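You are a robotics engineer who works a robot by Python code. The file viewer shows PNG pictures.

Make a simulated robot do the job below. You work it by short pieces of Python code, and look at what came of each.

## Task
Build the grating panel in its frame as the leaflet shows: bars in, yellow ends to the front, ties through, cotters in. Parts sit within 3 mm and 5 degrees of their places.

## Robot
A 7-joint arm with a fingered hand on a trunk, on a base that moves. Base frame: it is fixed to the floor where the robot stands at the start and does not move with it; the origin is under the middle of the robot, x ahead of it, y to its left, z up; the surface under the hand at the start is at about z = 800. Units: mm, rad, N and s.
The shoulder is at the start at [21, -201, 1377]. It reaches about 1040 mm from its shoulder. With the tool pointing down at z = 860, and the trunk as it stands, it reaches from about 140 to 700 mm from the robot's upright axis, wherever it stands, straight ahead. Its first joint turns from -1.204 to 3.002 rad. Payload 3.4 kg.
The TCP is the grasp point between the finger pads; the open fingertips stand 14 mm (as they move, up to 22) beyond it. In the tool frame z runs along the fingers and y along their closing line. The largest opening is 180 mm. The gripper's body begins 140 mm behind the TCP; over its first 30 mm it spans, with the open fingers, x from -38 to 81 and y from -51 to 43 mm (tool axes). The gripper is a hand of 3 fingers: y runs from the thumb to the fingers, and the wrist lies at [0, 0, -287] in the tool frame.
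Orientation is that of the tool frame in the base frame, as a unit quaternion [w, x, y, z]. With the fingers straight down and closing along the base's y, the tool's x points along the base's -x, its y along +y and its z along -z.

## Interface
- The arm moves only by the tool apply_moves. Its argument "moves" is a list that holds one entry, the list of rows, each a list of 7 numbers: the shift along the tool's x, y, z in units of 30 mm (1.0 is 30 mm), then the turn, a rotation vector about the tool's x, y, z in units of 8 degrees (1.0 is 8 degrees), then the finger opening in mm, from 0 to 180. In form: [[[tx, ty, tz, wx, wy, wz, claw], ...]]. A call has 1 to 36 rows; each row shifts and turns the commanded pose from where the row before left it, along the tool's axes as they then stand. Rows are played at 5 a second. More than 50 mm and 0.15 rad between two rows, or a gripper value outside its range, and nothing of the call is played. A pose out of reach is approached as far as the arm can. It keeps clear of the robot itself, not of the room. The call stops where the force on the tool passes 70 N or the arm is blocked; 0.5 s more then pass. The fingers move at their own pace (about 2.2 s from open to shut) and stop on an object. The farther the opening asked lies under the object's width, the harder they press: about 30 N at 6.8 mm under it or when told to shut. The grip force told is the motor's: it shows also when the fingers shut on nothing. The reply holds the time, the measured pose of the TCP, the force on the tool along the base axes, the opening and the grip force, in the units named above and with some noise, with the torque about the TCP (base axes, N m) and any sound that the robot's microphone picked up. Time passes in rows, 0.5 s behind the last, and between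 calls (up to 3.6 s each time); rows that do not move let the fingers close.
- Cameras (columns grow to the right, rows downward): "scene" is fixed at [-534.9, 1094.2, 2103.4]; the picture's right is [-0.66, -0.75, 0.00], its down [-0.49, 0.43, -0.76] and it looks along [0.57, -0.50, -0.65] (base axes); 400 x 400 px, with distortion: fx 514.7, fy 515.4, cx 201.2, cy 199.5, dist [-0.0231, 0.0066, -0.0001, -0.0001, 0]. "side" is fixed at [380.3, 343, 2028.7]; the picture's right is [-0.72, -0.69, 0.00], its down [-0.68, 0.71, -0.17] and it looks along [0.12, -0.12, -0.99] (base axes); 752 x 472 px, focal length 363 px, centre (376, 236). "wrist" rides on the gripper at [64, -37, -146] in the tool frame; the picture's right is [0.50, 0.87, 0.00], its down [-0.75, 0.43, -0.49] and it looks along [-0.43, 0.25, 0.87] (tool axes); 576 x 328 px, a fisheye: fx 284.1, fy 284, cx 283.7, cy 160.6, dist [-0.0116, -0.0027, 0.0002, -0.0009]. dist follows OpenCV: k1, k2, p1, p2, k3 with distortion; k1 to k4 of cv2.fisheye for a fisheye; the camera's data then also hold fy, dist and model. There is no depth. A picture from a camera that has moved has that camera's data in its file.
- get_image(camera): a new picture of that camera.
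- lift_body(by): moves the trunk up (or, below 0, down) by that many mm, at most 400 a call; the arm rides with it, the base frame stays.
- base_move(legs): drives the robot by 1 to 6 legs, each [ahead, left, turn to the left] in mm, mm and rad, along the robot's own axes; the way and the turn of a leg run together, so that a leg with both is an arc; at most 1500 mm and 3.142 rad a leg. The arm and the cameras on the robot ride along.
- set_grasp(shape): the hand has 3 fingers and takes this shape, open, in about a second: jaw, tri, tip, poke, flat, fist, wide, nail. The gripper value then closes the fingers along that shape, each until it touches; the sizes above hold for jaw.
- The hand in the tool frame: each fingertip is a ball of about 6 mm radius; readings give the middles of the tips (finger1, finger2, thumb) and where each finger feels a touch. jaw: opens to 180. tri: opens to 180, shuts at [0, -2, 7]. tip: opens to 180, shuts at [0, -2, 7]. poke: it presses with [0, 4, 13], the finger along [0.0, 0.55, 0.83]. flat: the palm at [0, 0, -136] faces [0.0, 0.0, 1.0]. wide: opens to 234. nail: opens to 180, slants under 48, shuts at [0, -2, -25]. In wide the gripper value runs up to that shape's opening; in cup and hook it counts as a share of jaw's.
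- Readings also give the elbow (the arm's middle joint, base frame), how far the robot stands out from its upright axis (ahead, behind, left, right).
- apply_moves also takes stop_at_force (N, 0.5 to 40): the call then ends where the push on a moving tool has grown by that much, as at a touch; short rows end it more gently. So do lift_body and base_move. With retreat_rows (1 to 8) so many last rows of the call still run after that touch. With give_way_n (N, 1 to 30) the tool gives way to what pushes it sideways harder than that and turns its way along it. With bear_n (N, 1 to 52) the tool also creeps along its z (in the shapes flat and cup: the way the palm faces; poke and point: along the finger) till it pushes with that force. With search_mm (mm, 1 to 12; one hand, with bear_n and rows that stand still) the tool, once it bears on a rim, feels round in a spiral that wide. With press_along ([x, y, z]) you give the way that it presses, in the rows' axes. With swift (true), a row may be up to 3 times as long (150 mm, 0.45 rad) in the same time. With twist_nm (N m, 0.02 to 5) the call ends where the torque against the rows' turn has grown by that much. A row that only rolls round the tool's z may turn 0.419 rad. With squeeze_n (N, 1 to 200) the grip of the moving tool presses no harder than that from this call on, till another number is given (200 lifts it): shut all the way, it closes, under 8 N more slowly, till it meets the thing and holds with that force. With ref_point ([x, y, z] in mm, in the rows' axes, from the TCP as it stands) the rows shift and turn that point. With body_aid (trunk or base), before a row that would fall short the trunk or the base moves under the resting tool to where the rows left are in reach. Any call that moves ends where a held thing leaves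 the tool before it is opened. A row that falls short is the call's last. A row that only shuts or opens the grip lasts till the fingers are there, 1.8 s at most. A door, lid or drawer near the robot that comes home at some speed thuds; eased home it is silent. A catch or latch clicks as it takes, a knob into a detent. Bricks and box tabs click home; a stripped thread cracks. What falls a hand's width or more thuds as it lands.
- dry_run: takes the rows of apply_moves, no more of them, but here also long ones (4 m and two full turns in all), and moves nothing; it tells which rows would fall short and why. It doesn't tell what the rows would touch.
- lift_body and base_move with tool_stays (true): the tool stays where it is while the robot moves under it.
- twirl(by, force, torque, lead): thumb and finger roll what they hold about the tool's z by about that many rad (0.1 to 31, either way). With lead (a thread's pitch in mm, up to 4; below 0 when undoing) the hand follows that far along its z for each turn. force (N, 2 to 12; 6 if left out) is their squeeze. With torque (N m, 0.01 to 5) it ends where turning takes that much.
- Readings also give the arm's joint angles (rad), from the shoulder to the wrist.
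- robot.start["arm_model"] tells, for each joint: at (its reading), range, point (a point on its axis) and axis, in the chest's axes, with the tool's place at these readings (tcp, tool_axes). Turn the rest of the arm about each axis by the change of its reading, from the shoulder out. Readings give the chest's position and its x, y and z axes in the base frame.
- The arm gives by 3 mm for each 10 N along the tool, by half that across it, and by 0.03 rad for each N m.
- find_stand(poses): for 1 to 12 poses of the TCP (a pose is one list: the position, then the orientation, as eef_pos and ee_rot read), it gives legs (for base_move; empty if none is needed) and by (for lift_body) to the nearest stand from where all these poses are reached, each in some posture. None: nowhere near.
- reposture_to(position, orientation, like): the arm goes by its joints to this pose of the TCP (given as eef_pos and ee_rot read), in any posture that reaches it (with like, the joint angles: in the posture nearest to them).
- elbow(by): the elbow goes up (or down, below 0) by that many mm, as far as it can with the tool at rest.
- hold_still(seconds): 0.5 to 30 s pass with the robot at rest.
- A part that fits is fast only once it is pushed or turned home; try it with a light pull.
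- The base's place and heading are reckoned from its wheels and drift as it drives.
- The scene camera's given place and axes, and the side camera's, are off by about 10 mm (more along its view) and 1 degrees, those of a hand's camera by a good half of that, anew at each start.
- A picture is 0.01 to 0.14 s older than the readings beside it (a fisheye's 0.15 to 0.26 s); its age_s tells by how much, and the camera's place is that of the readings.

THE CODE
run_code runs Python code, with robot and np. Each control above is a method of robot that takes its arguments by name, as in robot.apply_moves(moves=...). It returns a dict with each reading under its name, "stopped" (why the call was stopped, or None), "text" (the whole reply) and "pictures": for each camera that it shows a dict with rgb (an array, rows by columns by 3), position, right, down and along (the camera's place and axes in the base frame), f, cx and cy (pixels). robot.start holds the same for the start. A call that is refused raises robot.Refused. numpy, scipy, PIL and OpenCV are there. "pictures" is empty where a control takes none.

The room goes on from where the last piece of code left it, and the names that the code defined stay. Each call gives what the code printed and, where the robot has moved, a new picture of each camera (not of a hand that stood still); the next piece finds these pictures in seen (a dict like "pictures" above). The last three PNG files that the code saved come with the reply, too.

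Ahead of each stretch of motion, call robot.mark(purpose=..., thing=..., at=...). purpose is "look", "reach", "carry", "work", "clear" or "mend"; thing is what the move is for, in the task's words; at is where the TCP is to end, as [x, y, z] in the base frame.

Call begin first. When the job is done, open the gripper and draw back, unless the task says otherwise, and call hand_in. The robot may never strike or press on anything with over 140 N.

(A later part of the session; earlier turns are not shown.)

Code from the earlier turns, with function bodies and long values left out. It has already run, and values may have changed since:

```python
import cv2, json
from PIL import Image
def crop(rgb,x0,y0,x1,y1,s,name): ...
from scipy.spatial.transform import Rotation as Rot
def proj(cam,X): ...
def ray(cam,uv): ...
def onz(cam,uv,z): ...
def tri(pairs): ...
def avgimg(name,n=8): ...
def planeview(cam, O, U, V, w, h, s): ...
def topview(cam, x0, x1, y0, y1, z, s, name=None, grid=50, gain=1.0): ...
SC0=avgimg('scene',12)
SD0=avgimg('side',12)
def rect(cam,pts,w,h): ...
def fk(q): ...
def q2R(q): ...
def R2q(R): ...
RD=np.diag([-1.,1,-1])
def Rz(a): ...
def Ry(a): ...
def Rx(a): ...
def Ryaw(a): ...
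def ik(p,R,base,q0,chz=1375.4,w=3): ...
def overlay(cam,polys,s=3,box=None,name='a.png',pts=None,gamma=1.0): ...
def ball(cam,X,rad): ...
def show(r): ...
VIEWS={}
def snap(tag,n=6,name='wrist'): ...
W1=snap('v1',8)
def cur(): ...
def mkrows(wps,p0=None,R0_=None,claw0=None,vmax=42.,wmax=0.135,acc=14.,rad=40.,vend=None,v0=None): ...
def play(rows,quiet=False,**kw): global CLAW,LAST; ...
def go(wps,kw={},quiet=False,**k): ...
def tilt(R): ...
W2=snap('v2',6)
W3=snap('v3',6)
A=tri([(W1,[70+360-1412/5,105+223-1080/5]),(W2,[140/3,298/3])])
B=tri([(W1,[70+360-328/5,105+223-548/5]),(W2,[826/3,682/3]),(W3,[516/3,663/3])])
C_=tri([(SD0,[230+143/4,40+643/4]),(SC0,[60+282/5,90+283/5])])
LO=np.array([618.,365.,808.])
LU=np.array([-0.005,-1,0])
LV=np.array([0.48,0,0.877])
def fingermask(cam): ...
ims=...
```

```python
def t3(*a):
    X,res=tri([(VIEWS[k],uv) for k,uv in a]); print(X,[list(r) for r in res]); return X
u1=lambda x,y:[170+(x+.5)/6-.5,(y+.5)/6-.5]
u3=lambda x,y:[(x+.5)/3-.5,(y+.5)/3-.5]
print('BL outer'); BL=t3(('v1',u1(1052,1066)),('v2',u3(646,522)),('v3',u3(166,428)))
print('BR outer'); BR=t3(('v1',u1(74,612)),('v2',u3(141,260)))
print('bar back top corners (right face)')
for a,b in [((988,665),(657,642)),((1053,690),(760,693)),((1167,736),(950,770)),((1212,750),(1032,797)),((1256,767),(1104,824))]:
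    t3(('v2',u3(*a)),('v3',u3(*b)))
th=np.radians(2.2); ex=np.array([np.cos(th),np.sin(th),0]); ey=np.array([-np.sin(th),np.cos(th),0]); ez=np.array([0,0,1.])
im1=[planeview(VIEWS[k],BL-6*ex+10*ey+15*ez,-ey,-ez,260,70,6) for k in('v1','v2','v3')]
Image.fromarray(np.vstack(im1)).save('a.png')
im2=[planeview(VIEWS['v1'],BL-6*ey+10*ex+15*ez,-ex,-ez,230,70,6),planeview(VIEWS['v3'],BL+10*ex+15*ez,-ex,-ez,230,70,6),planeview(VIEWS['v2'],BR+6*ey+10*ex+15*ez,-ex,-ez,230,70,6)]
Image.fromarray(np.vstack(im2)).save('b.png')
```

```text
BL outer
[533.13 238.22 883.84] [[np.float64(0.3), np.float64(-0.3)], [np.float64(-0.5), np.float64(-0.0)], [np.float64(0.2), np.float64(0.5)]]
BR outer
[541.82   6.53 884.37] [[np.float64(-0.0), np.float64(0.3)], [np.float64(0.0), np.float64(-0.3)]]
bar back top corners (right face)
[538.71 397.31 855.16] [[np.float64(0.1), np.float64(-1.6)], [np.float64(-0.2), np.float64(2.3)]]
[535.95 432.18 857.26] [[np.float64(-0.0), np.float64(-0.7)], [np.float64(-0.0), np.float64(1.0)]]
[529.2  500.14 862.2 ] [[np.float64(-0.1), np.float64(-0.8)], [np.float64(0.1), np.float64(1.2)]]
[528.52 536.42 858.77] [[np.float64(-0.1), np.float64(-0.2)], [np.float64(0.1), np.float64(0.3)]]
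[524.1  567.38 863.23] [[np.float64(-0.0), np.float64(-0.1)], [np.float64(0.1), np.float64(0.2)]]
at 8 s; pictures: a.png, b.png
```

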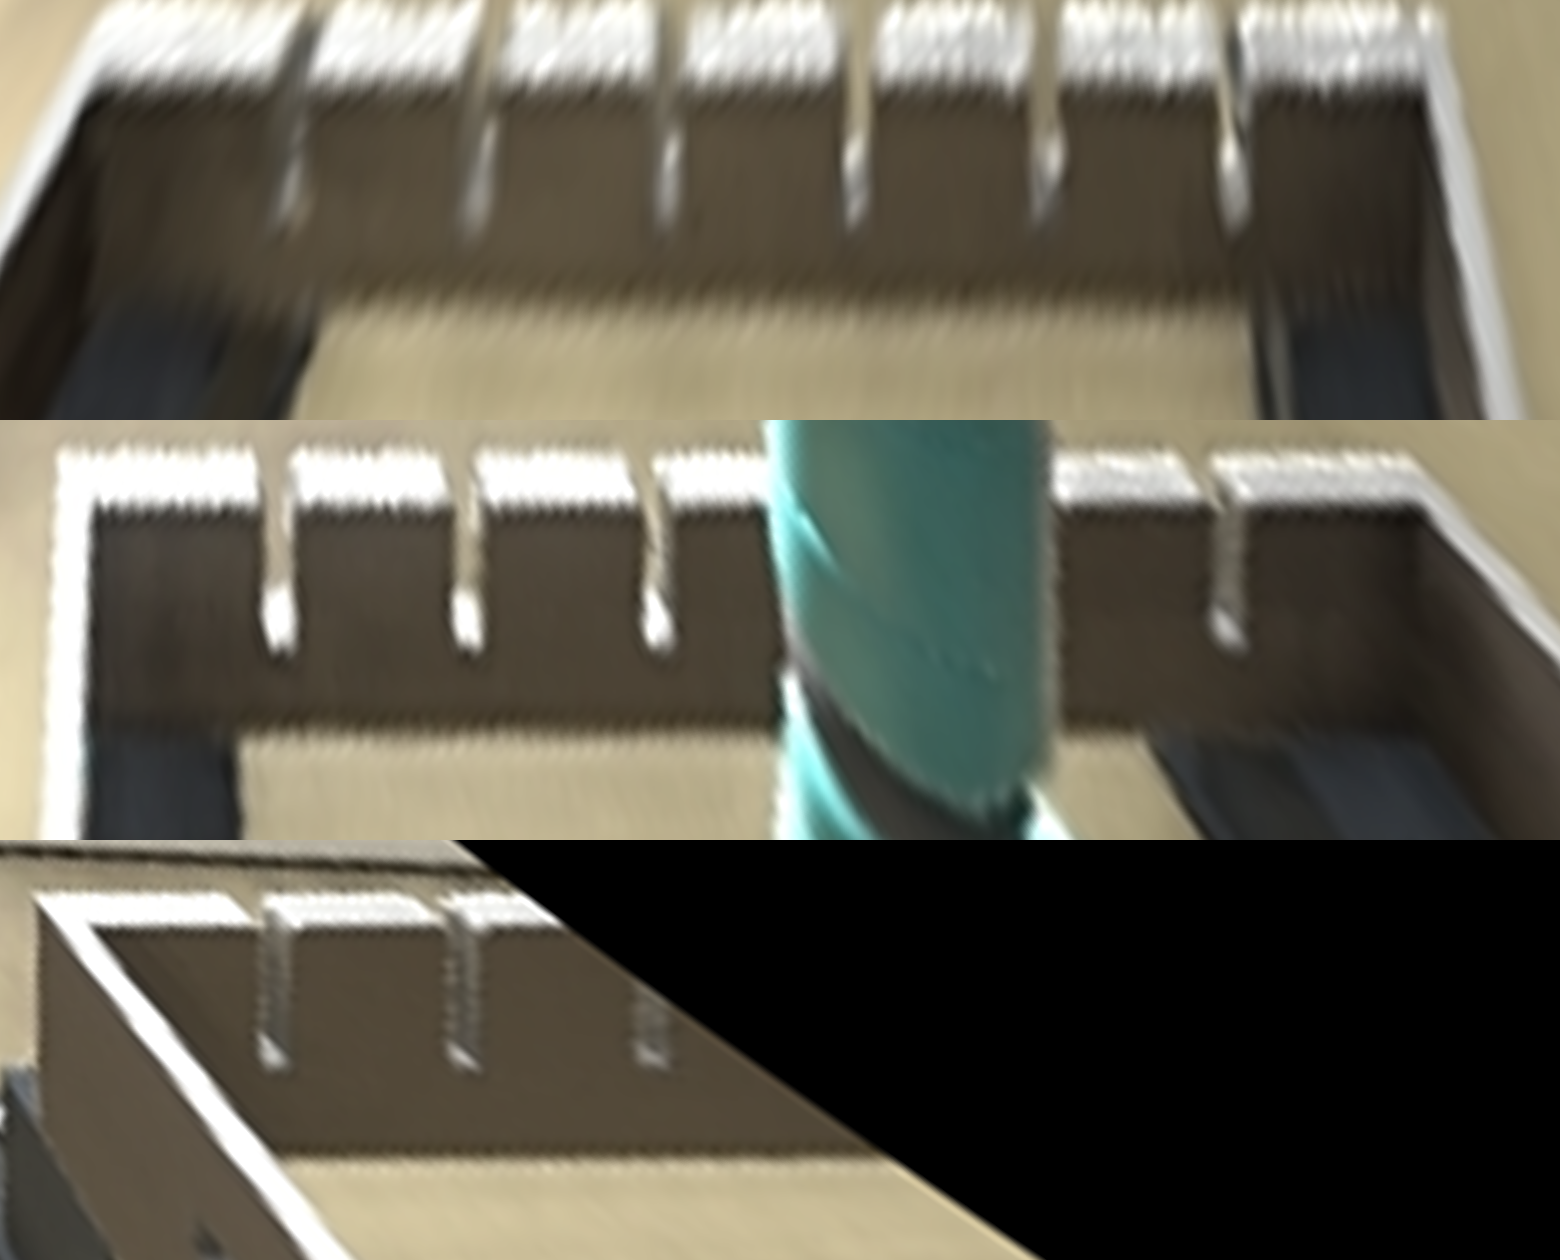

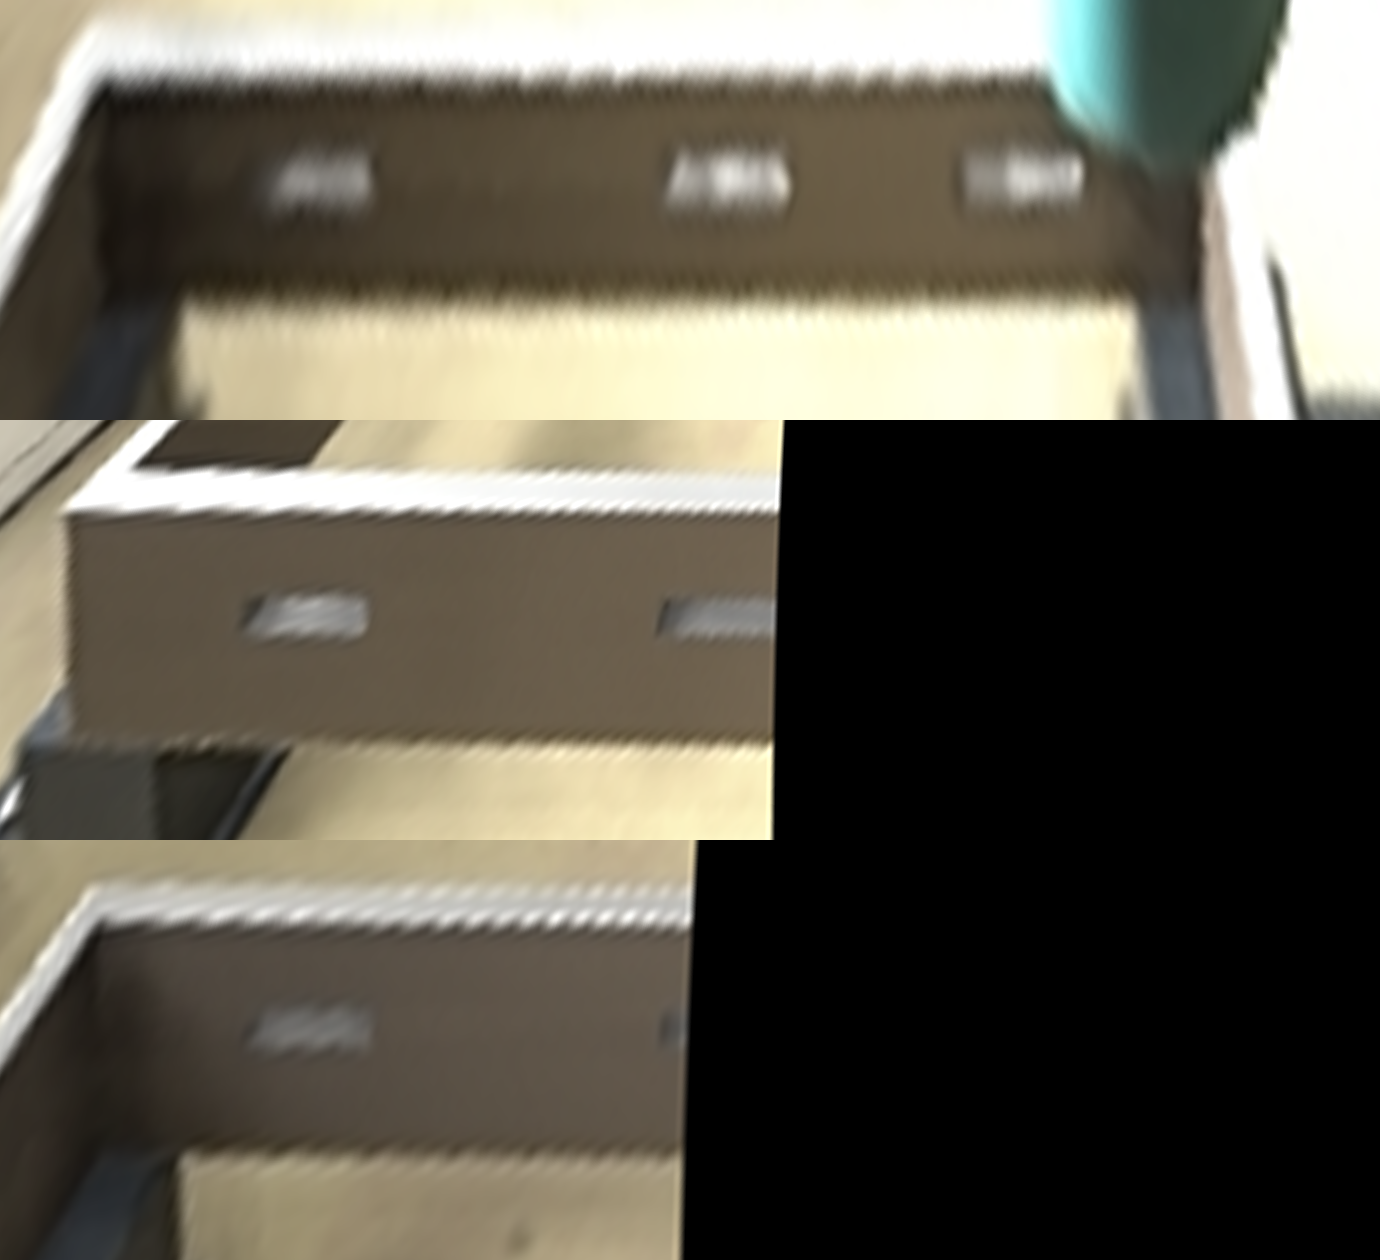

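```python
th=np.radians(3.0); ex=np.array([np.cos(th),np.sin(th),0]); ey=np.array([-np.sin(th),np.cos(th),0])
b6=np.array([524.1,567.4,861]); b5=np.array([527.5,533.5,861]);b4=np.array([529.2,500,861]); b1=np.array([535,395.5,861])
ims=[planeview(VIEWS[k],b+10*ex+10*ez,-ex,-ez,240,60,6) for k,b in(('v3',b6),('v3',b5),('v3',b4),('v2',b1),('v1',b1))]
Image.fromarray(np.vstack(ims)).save('a.png')
crop(W3['rgb'],360,0,520,170,9,'b.png')
```

```text
at 8 s; pictures: a.png, b.png
```

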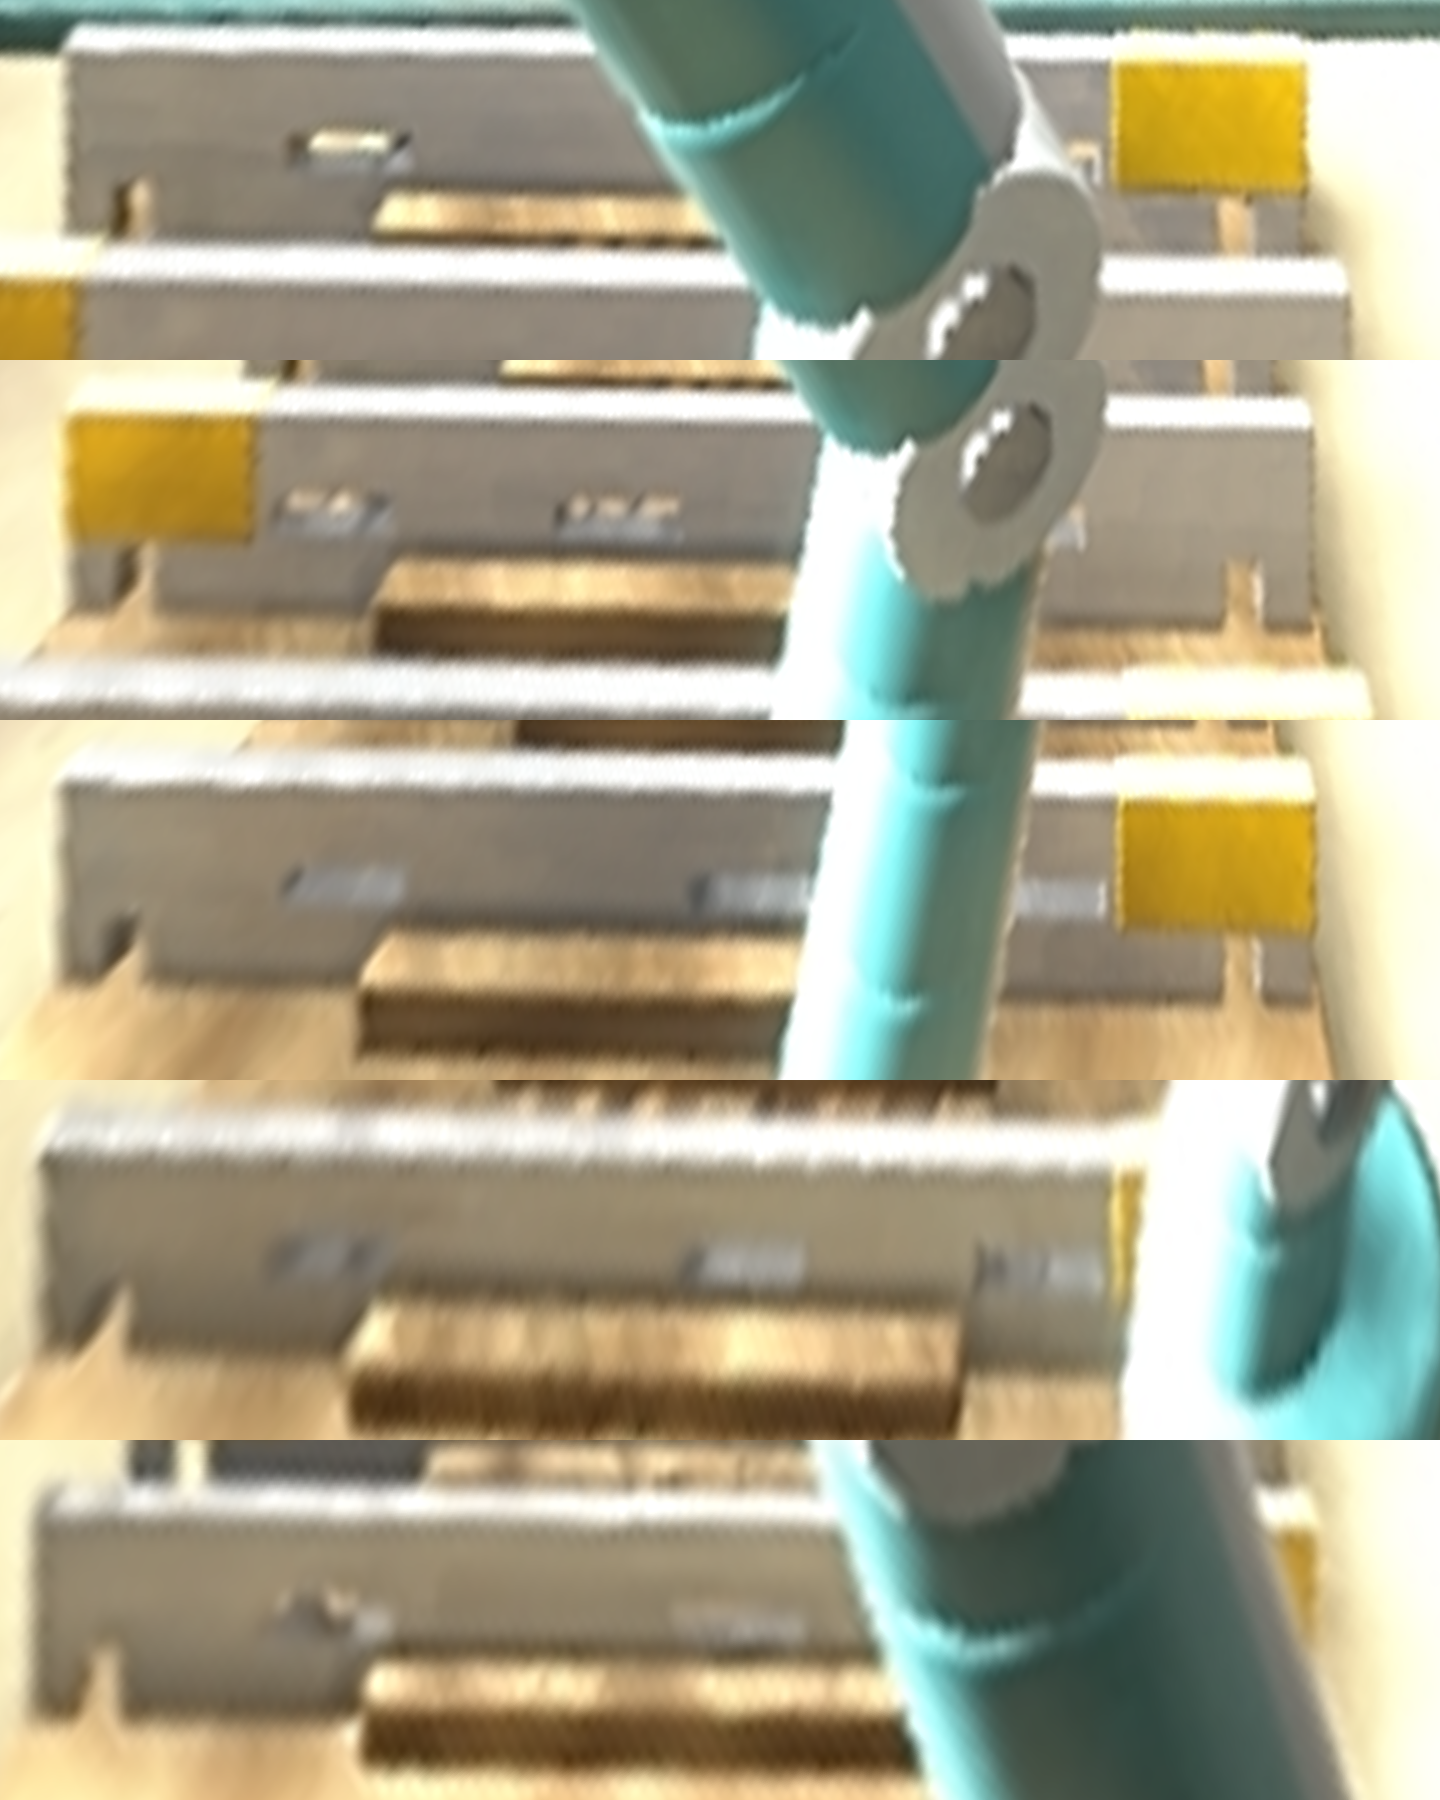

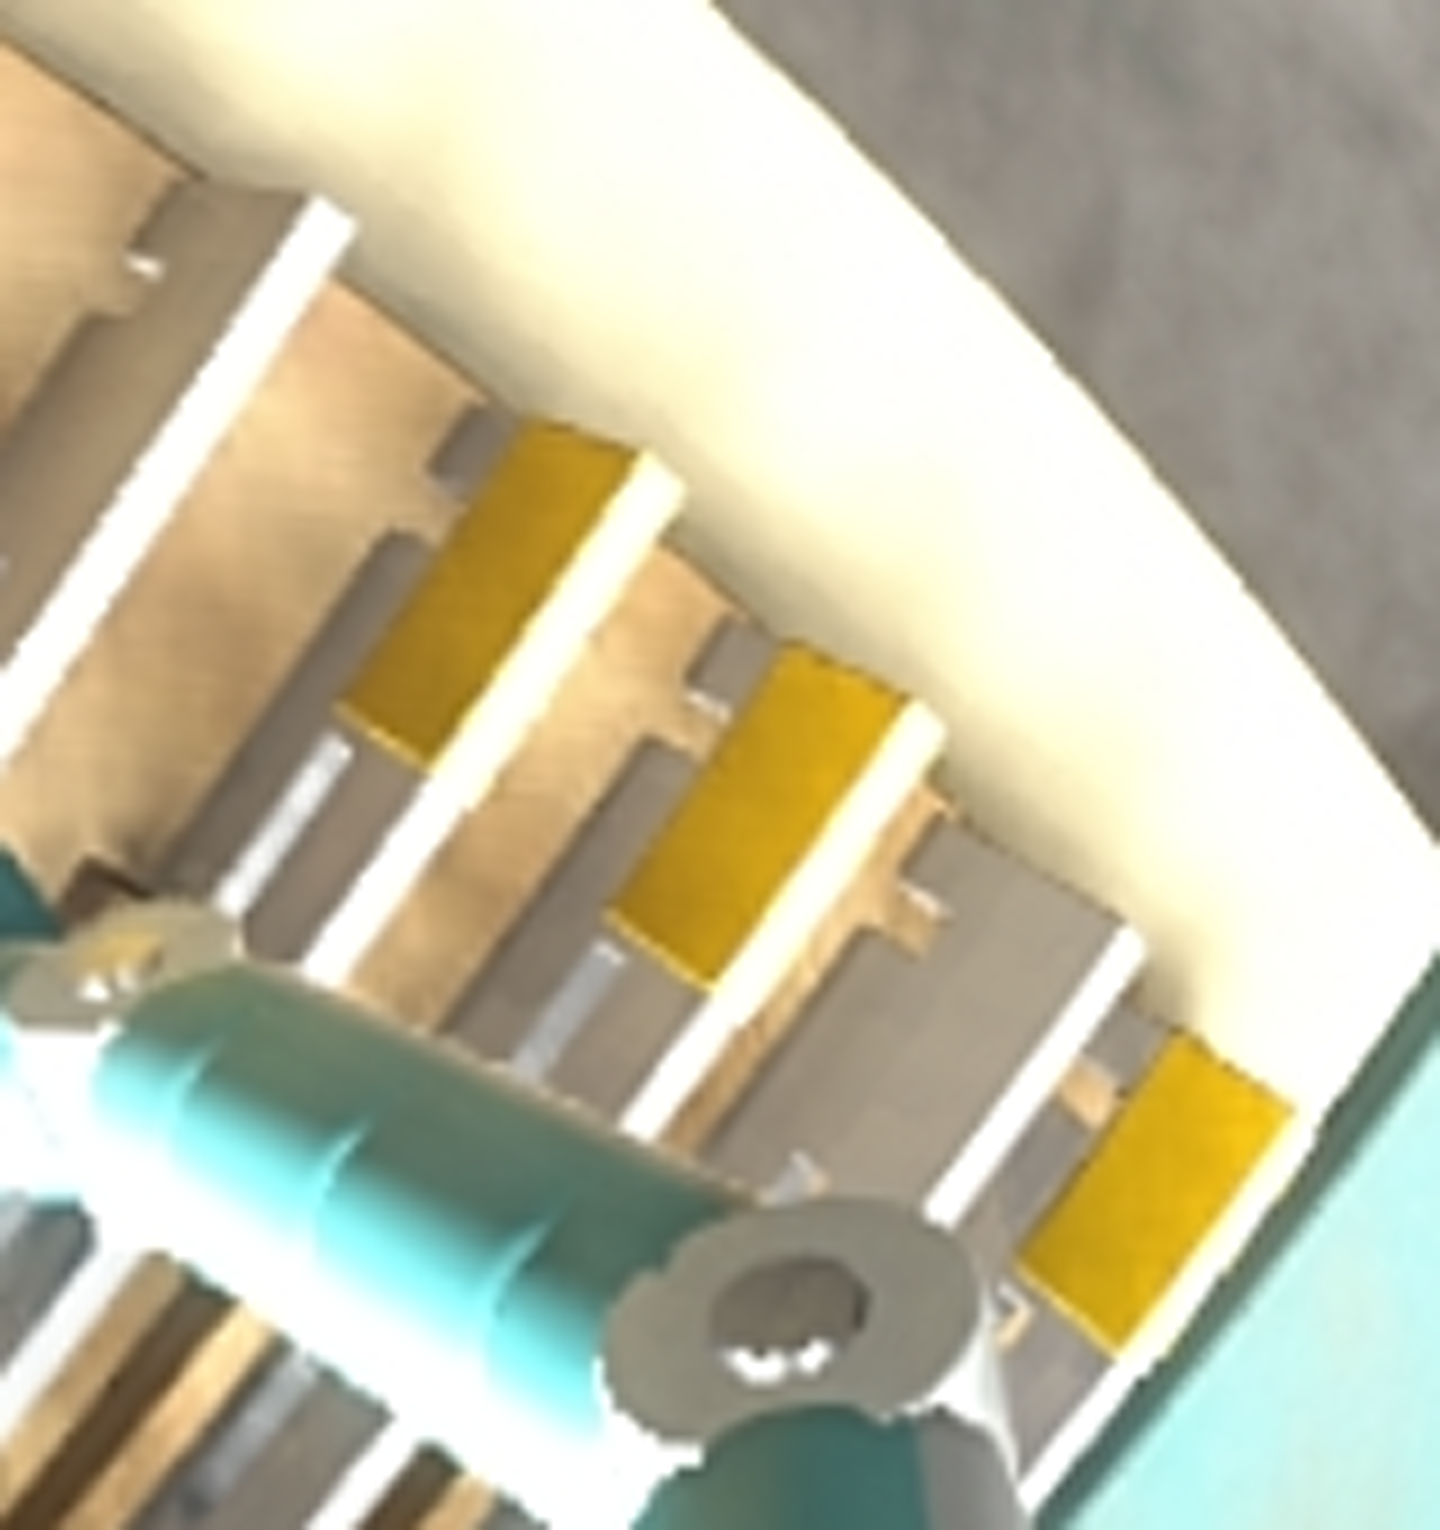

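```python
from scipy.ndimage import map_coordinates
from scipy.sparse import lil_matrix
CN_t=np.array([63.6,-36.7,-146.8])
CN_R=np.array([[0.5,0.8660,0],[-0.7541,0.4354,-0.4917],[-0.4258,0.2458,0.8708]]); CN_R=Rot.from_matrix(CN_R).as_matrix()
PAR={}; PRI={}
def addp(name,val,sig=None,mean=None):
    PAR[name]=np.atleast_1d(np.array(val,float)); 
    PRI[name]=(np.atleast_1d(np.array(val if mean is None else mean,float)).copy(),np.broadcast_to(np.array(sig,float),PAR[name].shape).copy())
addp('he',[0,0,0,0,0,0],[5,5,6,.6,.6,.6])   # camera shift (tool axes), turn (deg, tool axes)
addp('fdim',[191,232,5,38.5,31.6,5,24],[5,5,1,3,1,1,3])   # Lx Ly wall H pitch slotw slotd
addp('win',[-60,-12,55,20.5,7,17.5],[5,5,5,2,2,3])
addp('bdim',[210,4,34,93,6,11.5,32,22.5,17.5],[5,1,3,3,1.5,2,3,3,3]) # L t H notchx notchw notchd yl yh winz
def toolpose(v):
    p1=np.array(v['reading']['eef_pos']); R1=q2R(v['reading']['ee_rot'])
    R2=Rot.from_matrix(np.array([v['right'],v['down'],v['along']]).T@CN_R).as_matrix(); p2=v['position']-R2@CN_t
    return (p1+p2)/2,Rot.from_matrix(np.array([R1,R2])).mean().as_matrix()
def regview(k):
    v=VIEWS[k]; v['tp'],v['tR']=toolpose(v); addp('pose_'+k,np.zeros(6),[.55,.55,.55,.1,.1,.1]); v.setdefault('stand',STAND); v.setdefault('objs',[])
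def rv(a): return Rot.from_rotvec(np.radians(a)).as_matrix()
def toolof(k,P=PAR):
    v=VIEWS[k]; d=P['pose_'+k]; return v['tp']+d[:3],rv(d[3:])@v['tR']
def camof(k,P=PAR):
    v=VIEWS[k]; p,R=toolof(k,P); h=P['he']
    c={a:v[a] for a in('f','fy','cx','cy','dist','model','rgb')}
    c['position']=p+R@(CN_t+h[:3]); M=R@rv(h[3:])@CN_R.T; c['right'],c['down'],c['along']=M.T
    return c
def rect_x(x,y0,y1,z0,z1): return [[[x,y0,z0],[x,y1,z0]],[[x,y1,z0],[x,y1,z1]],[[x,y1,z1],[x,y0,z1]],[[x,y0,z1],[x,y0,z0]]]
def rect_y(y,x0,x1,z0,z1): return [[[x0,y,z0],[x1,y,z0]],[[x1,y,z0],[x1,y,z1]],[[x1,y,z1],[x0,y,z1]],[[x0,y,z1],[x0,y,z0]]]
def g_frame(P):
    Lx,Ly,t,H,pt,sw,sd=P['fdim']; w=P['win']; E=[];B=[]; a,b=Lx/2,Ly/2
    ys=(np.arange(6)-2.5)*pt
    for sx in(-1,1):
        for x,bb in((sx*a,b),(sx*(a-t),b-t)):
            cuts=np.r_[-bb,np.ravel([[y-sw/2,y+sw/2] for y in ys]),bb]
            for i in range(7): E.append([[x,cuts[2*i]+1.5,0],[x,cuts[2*i+1]-1.5,0]])
            E.append([[x,-b+42,-H],[x,b-42,-H]])
            for y in ys: E+=[[[x,y-sw/2,-4],[x,y-sw/2,-sd]],[[x,y+sw/2,-4],[x,y+sw/2,-sd]],[[x,y-sw/2,-sd],[x,y+sw/2,-sd]]]
        x0,x1=sorted([sx*a,sx*(a-t)]); B.append([x0,x1,-b,b,-H,-sd]); cuts=np.r_[-b,np.ravel([[y-sw/2,y+sw/2] for y in ys]),b]
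        for i in range(7): B.append([x0,x1,cuts[2*i],cuts[2*i+1],-sd,0])
    for sy in(-1,1):
        for y,aa in((sy*b,a),(sy*(b-t),a-t)):
            E.append([[-aa,y,0],[aa,y,0]]); E.append([[-a+25,y,-H],[a-25,y,-H]])
            for xc in w[:3]: E+=rect_y(y,xc-w[3]/2,xc+w[3]/2,-w[5]-w[4]/2,-w[5]+w[4]/2)
        y0,y1=sorted([sy*b,sy*(b-t)]); B.append([-a,a,y0,y1,-H,0])
        for sx in(-1,1): E.append([[sx*a,sy*b,0],[sx*a,sy*b,-H]])
    return np.array(E),np.array(B)
def g_bar(P):   # origin top middle, yellow at -x
    L,t,H,nx,nw,nd,yl,yh,wz=P['bdim']; w=P['win']; a=L/2; E=[]
    for y in(-t/2,t/2):
        E+=[[[-a,y,0],[a,y,0]],[[-nx+nw/2,y,-H],[nx-nw/2,y,-H]],[[-a,y,-yh],[-a+yl,y,-yh]],[[-a+yl,y,0],[-a+yl,y,-yh]]]
        for s in(-1,1):
            E+=[[[s*a,y,0],[s*a,y,-H]],[[s*a,y,-H],[s*(nx+nw/2),y,-H]],[[s*(nx+nw/2),y,-H+2],[s*(nx+nw/2),y,-H+nd]],[[s*(nx-nw/2),y,-H+2],[s*(nx-nw/2),y,-H+nd]]]
        for xc in w[:3]: E+=rect_y(y,xc-w[3]/2,xc+w[3]/2,-wz-w[4]/2,-wz+w[4]/2)
    for s in(-1,1): E.append([[s*a,-t/2,0],[s*a,t/2,0]])
    B=[[-a,a,-t/2,t/2,-H+nd,0],[-nx+nw/2,nx-nw/2,-t/2,t/2,-H,-H+nd],[-a,-nx-nw/2,-t/2,t/2,-H,-H+nd],[nx+nw/2,a,-t/2,t/2,-H,-H+nd]]
    return np.array(E),np.array(B)
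GEO={'frame':g_frame,'bar':g_bar}; GDEP={'frame':['fdim','win'],'bar':['bdim','win']}
OBJ={}   # name -> (kind,parent)   parent: None (stand frame), 'tool', or other object
def addobj(name,kind,pose,sig,parent=None):
    OBJ[name]=(kind,parent); addp('o_'+name,pose,sig)
def objpose(name,k=None,P=PAR):
    q=P['o_'+name]; R=Rot.from_euler('ZYX',q[3:],degrees=True).as_matrix(); p=q[:3]; par=OBJ[name][1]
    if par=='tool':
        tp,tR=toolof(k,P); tR=tR@RD; return tp+tR@p,tR@R
    if par is not None:
        tp,tR=objpose(par,k,P); return tp+tR@p,tR@R
    return p,R
def objdeps(name):
    d=['o_'+name]; par=OBJ[name][1]
    return d+(objdeps(par) if par not in(None,'tool') else [])
def occluded(C,X,k,P=PAR):
    occ=np.zeros(len(X),bool)
    for o in VIEWS[k]['objs']+VIEWS[k].get('occ',[]):
        p,R=objpose(o,k,P); B=GEO[OBJ[o][0]](P)[1]
        c=R.T@(C-p); d=(X-p)@R-c; d[np.abs(d)<1e-9]=1e-9
        for b in B:
            lo=(b[0::2]+.03-c)/d; hi=(b[1::2]-.03-c)/d
            t0=np.minimum(lo,hi).max(1); t1=np.maximum(lo,hi).min(1)
            occ|=(t0<t1)&(t0<1)&(t1>0)
    return occ
def fmask(k):
    v=VIEWS[k]
    if 'mask' in v: return v['mask']
    m=fingermask(v); m=cv2.morphologyEx(m,cv2.MORPH_OPEN,np.ones((2,2),np.uint8)); m=cv2.morphologyEx(m,cv2.MORPH_CLOSE,np.ones((15,15),np.uint8))
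    for poly in v.get('polys',[]): cv2.fillPoly(m,[np.array(poly,np.int32)],1)
    m=cv2.dilate(m,np.ones((7,7),np.uint8)); m[:3]=1;m[-3:]=1;m[:,:3]=1;m[:,-3:]=1
    v['mask']=m; return m
MEAS={}
def measure(k,rng=2.5,step=2.5,thr=7,objs=None):
    v=VIEWS[k]; cam=camof(k); mask=fmask(k); img=v['rgbf']; S=[]
    for o in v['objs']:
        p,R=objpose(o,k); E=GEO[OBJ[o][0]](PAR)[0]@R.T+p
        ua,ub=proj(cam,E[:,0]),proj(cam,E[:,1])
        for i,e in enumerate(E):
            l=np.linalg.norm(ua[i]-ub[i])
            if l<3: continue
            n=int(min(40,max(1,(l-2)/step)))
            for t in (1.3/l+(1-2.6/l)*(np.arange(n)+.5)/n): S.append((o,i,t,e[0]+t*(e[1]-e[0]),(e[1]-e[0])/np.linalg.norm(e[1]-e[0])))
    X=np.array([s[3] for s in S]); D=np.array([s[4] for s in S]); uv=proj(cam,X); tg=proj(cam,X+.1*D)-uv; tg/=np.linalg.norm(tg,axis=1)[:,None]; nr=np.stack([-tg[:,1],tg[:,0]],1)
    H,W=mask.shape; ok=(uv[:,0]>3)&(uv[:,0]<W-4)&(uv[:,1]>3)&(uv[:,1]<H-4)
    ok[ok]&=mask[np.round(uv[ok,1]).astype(int),np.round(uv[ok,0]).astype(int)]==0
    ok[ok]&=~occluded(cam['position'],X[ok],k)
    idx=np.where(ok)[0]; out=[]; ss=np.arange(-rng-1,rng+1.01,.25)
    eid=np.array([hash((s[0],s[1])) for s in S])
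    for j in idx:
        if objs and S[j][0] not in objs: continue
        dd=uv[idx]-uv[j]; near=(eid[idx]!=eid[j])&(np.abs(dd@tg[j])<step*.9+1)&(np.abs(tg[idx]@tg[j])>.85)
        dn=(dd@nr[j])[near]
        if len(dn) and np.abs(dn).min()<2.0: continue
        lo=max([-rng]+[d/2 for d in dn if d<0]); hi=min([rng]+[d/2 for d in dn if d>0])
        Q=uv[j]+ss[:,None,None]*nr[j]+np.array([-1,0,1])[None,:,None]*tg[j]
        pr=np.stack([map_coordinates(img[...,c],[Q[...,1],Q[...,0]],order=1,mode='nearest').mean(1) for c in range(3)],1)
        g=np.linalg.norm(pr[4:]-pr[:-4],axis=1)/1.73; sg=ss[2:-2]
        g=np.convolve(g,[.2,.2,.2,.2,.2],'same')
        c=[i for i in range(1,len(g)-1) if g[i]>=g[i-1] and g[i]>g[i+1] and lo<=sg[i]<=hi and g[i]>thr]
        if not c: continue
        i=max(c,key=lambda i:g[i]*np.exp(-.5*(sg[i]/(rng*.8))**2)); off=sg[i]+.25*.5*(g[i-1]-g[i+1])/(g[i-1]-2*g[i]+g[i+1])
        out.append((S[j][0],S[j][1],S[j][2],uv[j]+off*nr[j],nr[j],min(1,g[i]/20)))
    M={}
    for o in set(a[0] for a in out):
        a=[b for b in out if b[0]==o]; M[o]=tuple(np.array([b[i] for b in a]) for i in range(1,6))
    MEAS[k]=M; return M
def eres(k,o,P,cam=None):
    ei,t,m,n,w=MEAS[k][o]; p,R=objpose(o,k,P); E=GEO[OBJ[o][0]](P)[0][ei]
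    X=(E[:,0]+t[:,None]*(E[:,1]-E[:,0]))@R.T+p
    return ((proj(cam or camof(k,P),X)-m)*n).sum(1)*w
EXTRA=[]  # (fun(P),deps)
def solve(views,free,iters=4,sig=.8,c=.6,verbose=True):
    free=[f for f in dict.fromkeys(free) if f in PAR]; off={}; n=0
    for f in free: off[f]=n; n+=len(PAR[f])
    blocks=[((lambda P,k=k,o=o:eres(k,o,P)),['he','pose_'+k]+objdeps(o)+GDEP[OBJ[o][0]],True) for k in views for o in MEAS[k]]+[(f,d,False) for f,d in EXTRA if set(d)&set(free)]
    for it in range(iters):
        H=np.zeros((n,n)); g=np.zeros(n); allr=[]
        for f in free:
            i=np.arange(off[f],off[f]+len(PAR[f])); H[i,i]+=1/PRI[f][1]**2; g[i]+=(PAR[f]-PRI[f][0])/PRI[f][1]**2
        for fun,deps,rob in blocks:
            r=fun(PAR); J=[];I=[]
            for f in dict.fromkeys(deps):
                if f in off:
                    for j in range(len(PAR[f])):
                        PAR[f][j]+=1e-3; J.append((fun(PAR)-r)/1e-3); PAR[f][j]-=1e-3; I.append(off[f]+j)
            if rob: allr.append(r)
            if not J: continue
            J=np.array(J).T; w=(1/(1+(r/c)**2)/sig**2) if rob else np.ones(len(r))
            H[np.ix_(I,I)]+=J.T@(J*w[:,None]); g[I]+=J.T@(w*r)
        dx=-np.linalg.solve(H,g)
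        for f in free: PAR[f]+=dx[off[f]:off[f]+len(PAR[f])]
    sd=np.sqrt(np.diag(np.linalg.inv(H))); r=np.concatenate(allr) if allr else np.zeros(1)
    if verbose:
        print('n',len(r),'median|r|',round(float(np.median(np.abs(r))),3))
        for f in free:
            if verbose is True or any(f.startswith(a) for a in verbose): print(' ',f,PAR[f],'+-',sd[off[f]:off[f]+len(PAR[f])])
def drawfit(k,s=3,box=None,name='a.png',meas=False,gamma=1.0):
    cam=camof(k); rgb=cam['rgb']; x0,y0,x1,y1=box or (0,0,576,328)
    im=overlay(cam,[],s,box,None,gamma=gamma)
    for o in VIEWS[k]['objs']:
        p,R=objpose(o,k); E=GEO[OBJ[o][0]](PAR)[0]@R.T+p
        X=np.vstack([np.linspace(e[0],e[1],max(2,int(np.linalg.norm(e[1]-e[0])*s/4)+1)) for e in E if np.linalg.norm(e[1]-e[0])>0]); X=X[~occluded(cam['position'],X,k)]
        for u in (proj(cam,X)-[x0,y0]+.5)*s-.5:
            if 0<=u[0]<im.shape[1]-1 and 0<=u[1]<im.shape[0]-1: im[int(u[1]):int(u[1])+2,int(u[0]):int(u[0])+2]=(255,0,255)
        if meas and o in MEAS.get(k,{}):
            for u in (MEAS[k][o][2]-[x0,y0]+.5)*s-.5: cv2.circle(im,(int(round(u[0])),int(round(u[1]))),1,(0,0,255),-1)
    if name: Image.fromarray(im).save(name)
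    return im
STAND=1
for k in('v1','v2','v3'): regview(k)
addobj('F1','frame',[442,118.7,884,2.2,0,0],[10,10,10,2,.1,.1])
for i in range(6):
    addobj('rb%d'%i,'bar',[430.5-1.9*i,391.5+34.4*i,860.5,3+(180 if i in(1,4) else 0),0,0],[10,10,10,2,.1,2])
for k in('v1','v2','v3'): VIEWS[k]['objs']=['F1']+['rb%d'%i for i in range(6)]
drawfit('v1',3,name='a.png');drawfit('v2',3,name='b.png');drawfit('v3',3,name='c.png');
```

```text
at 8 s; pictures: a.png, b.png, c.png
```

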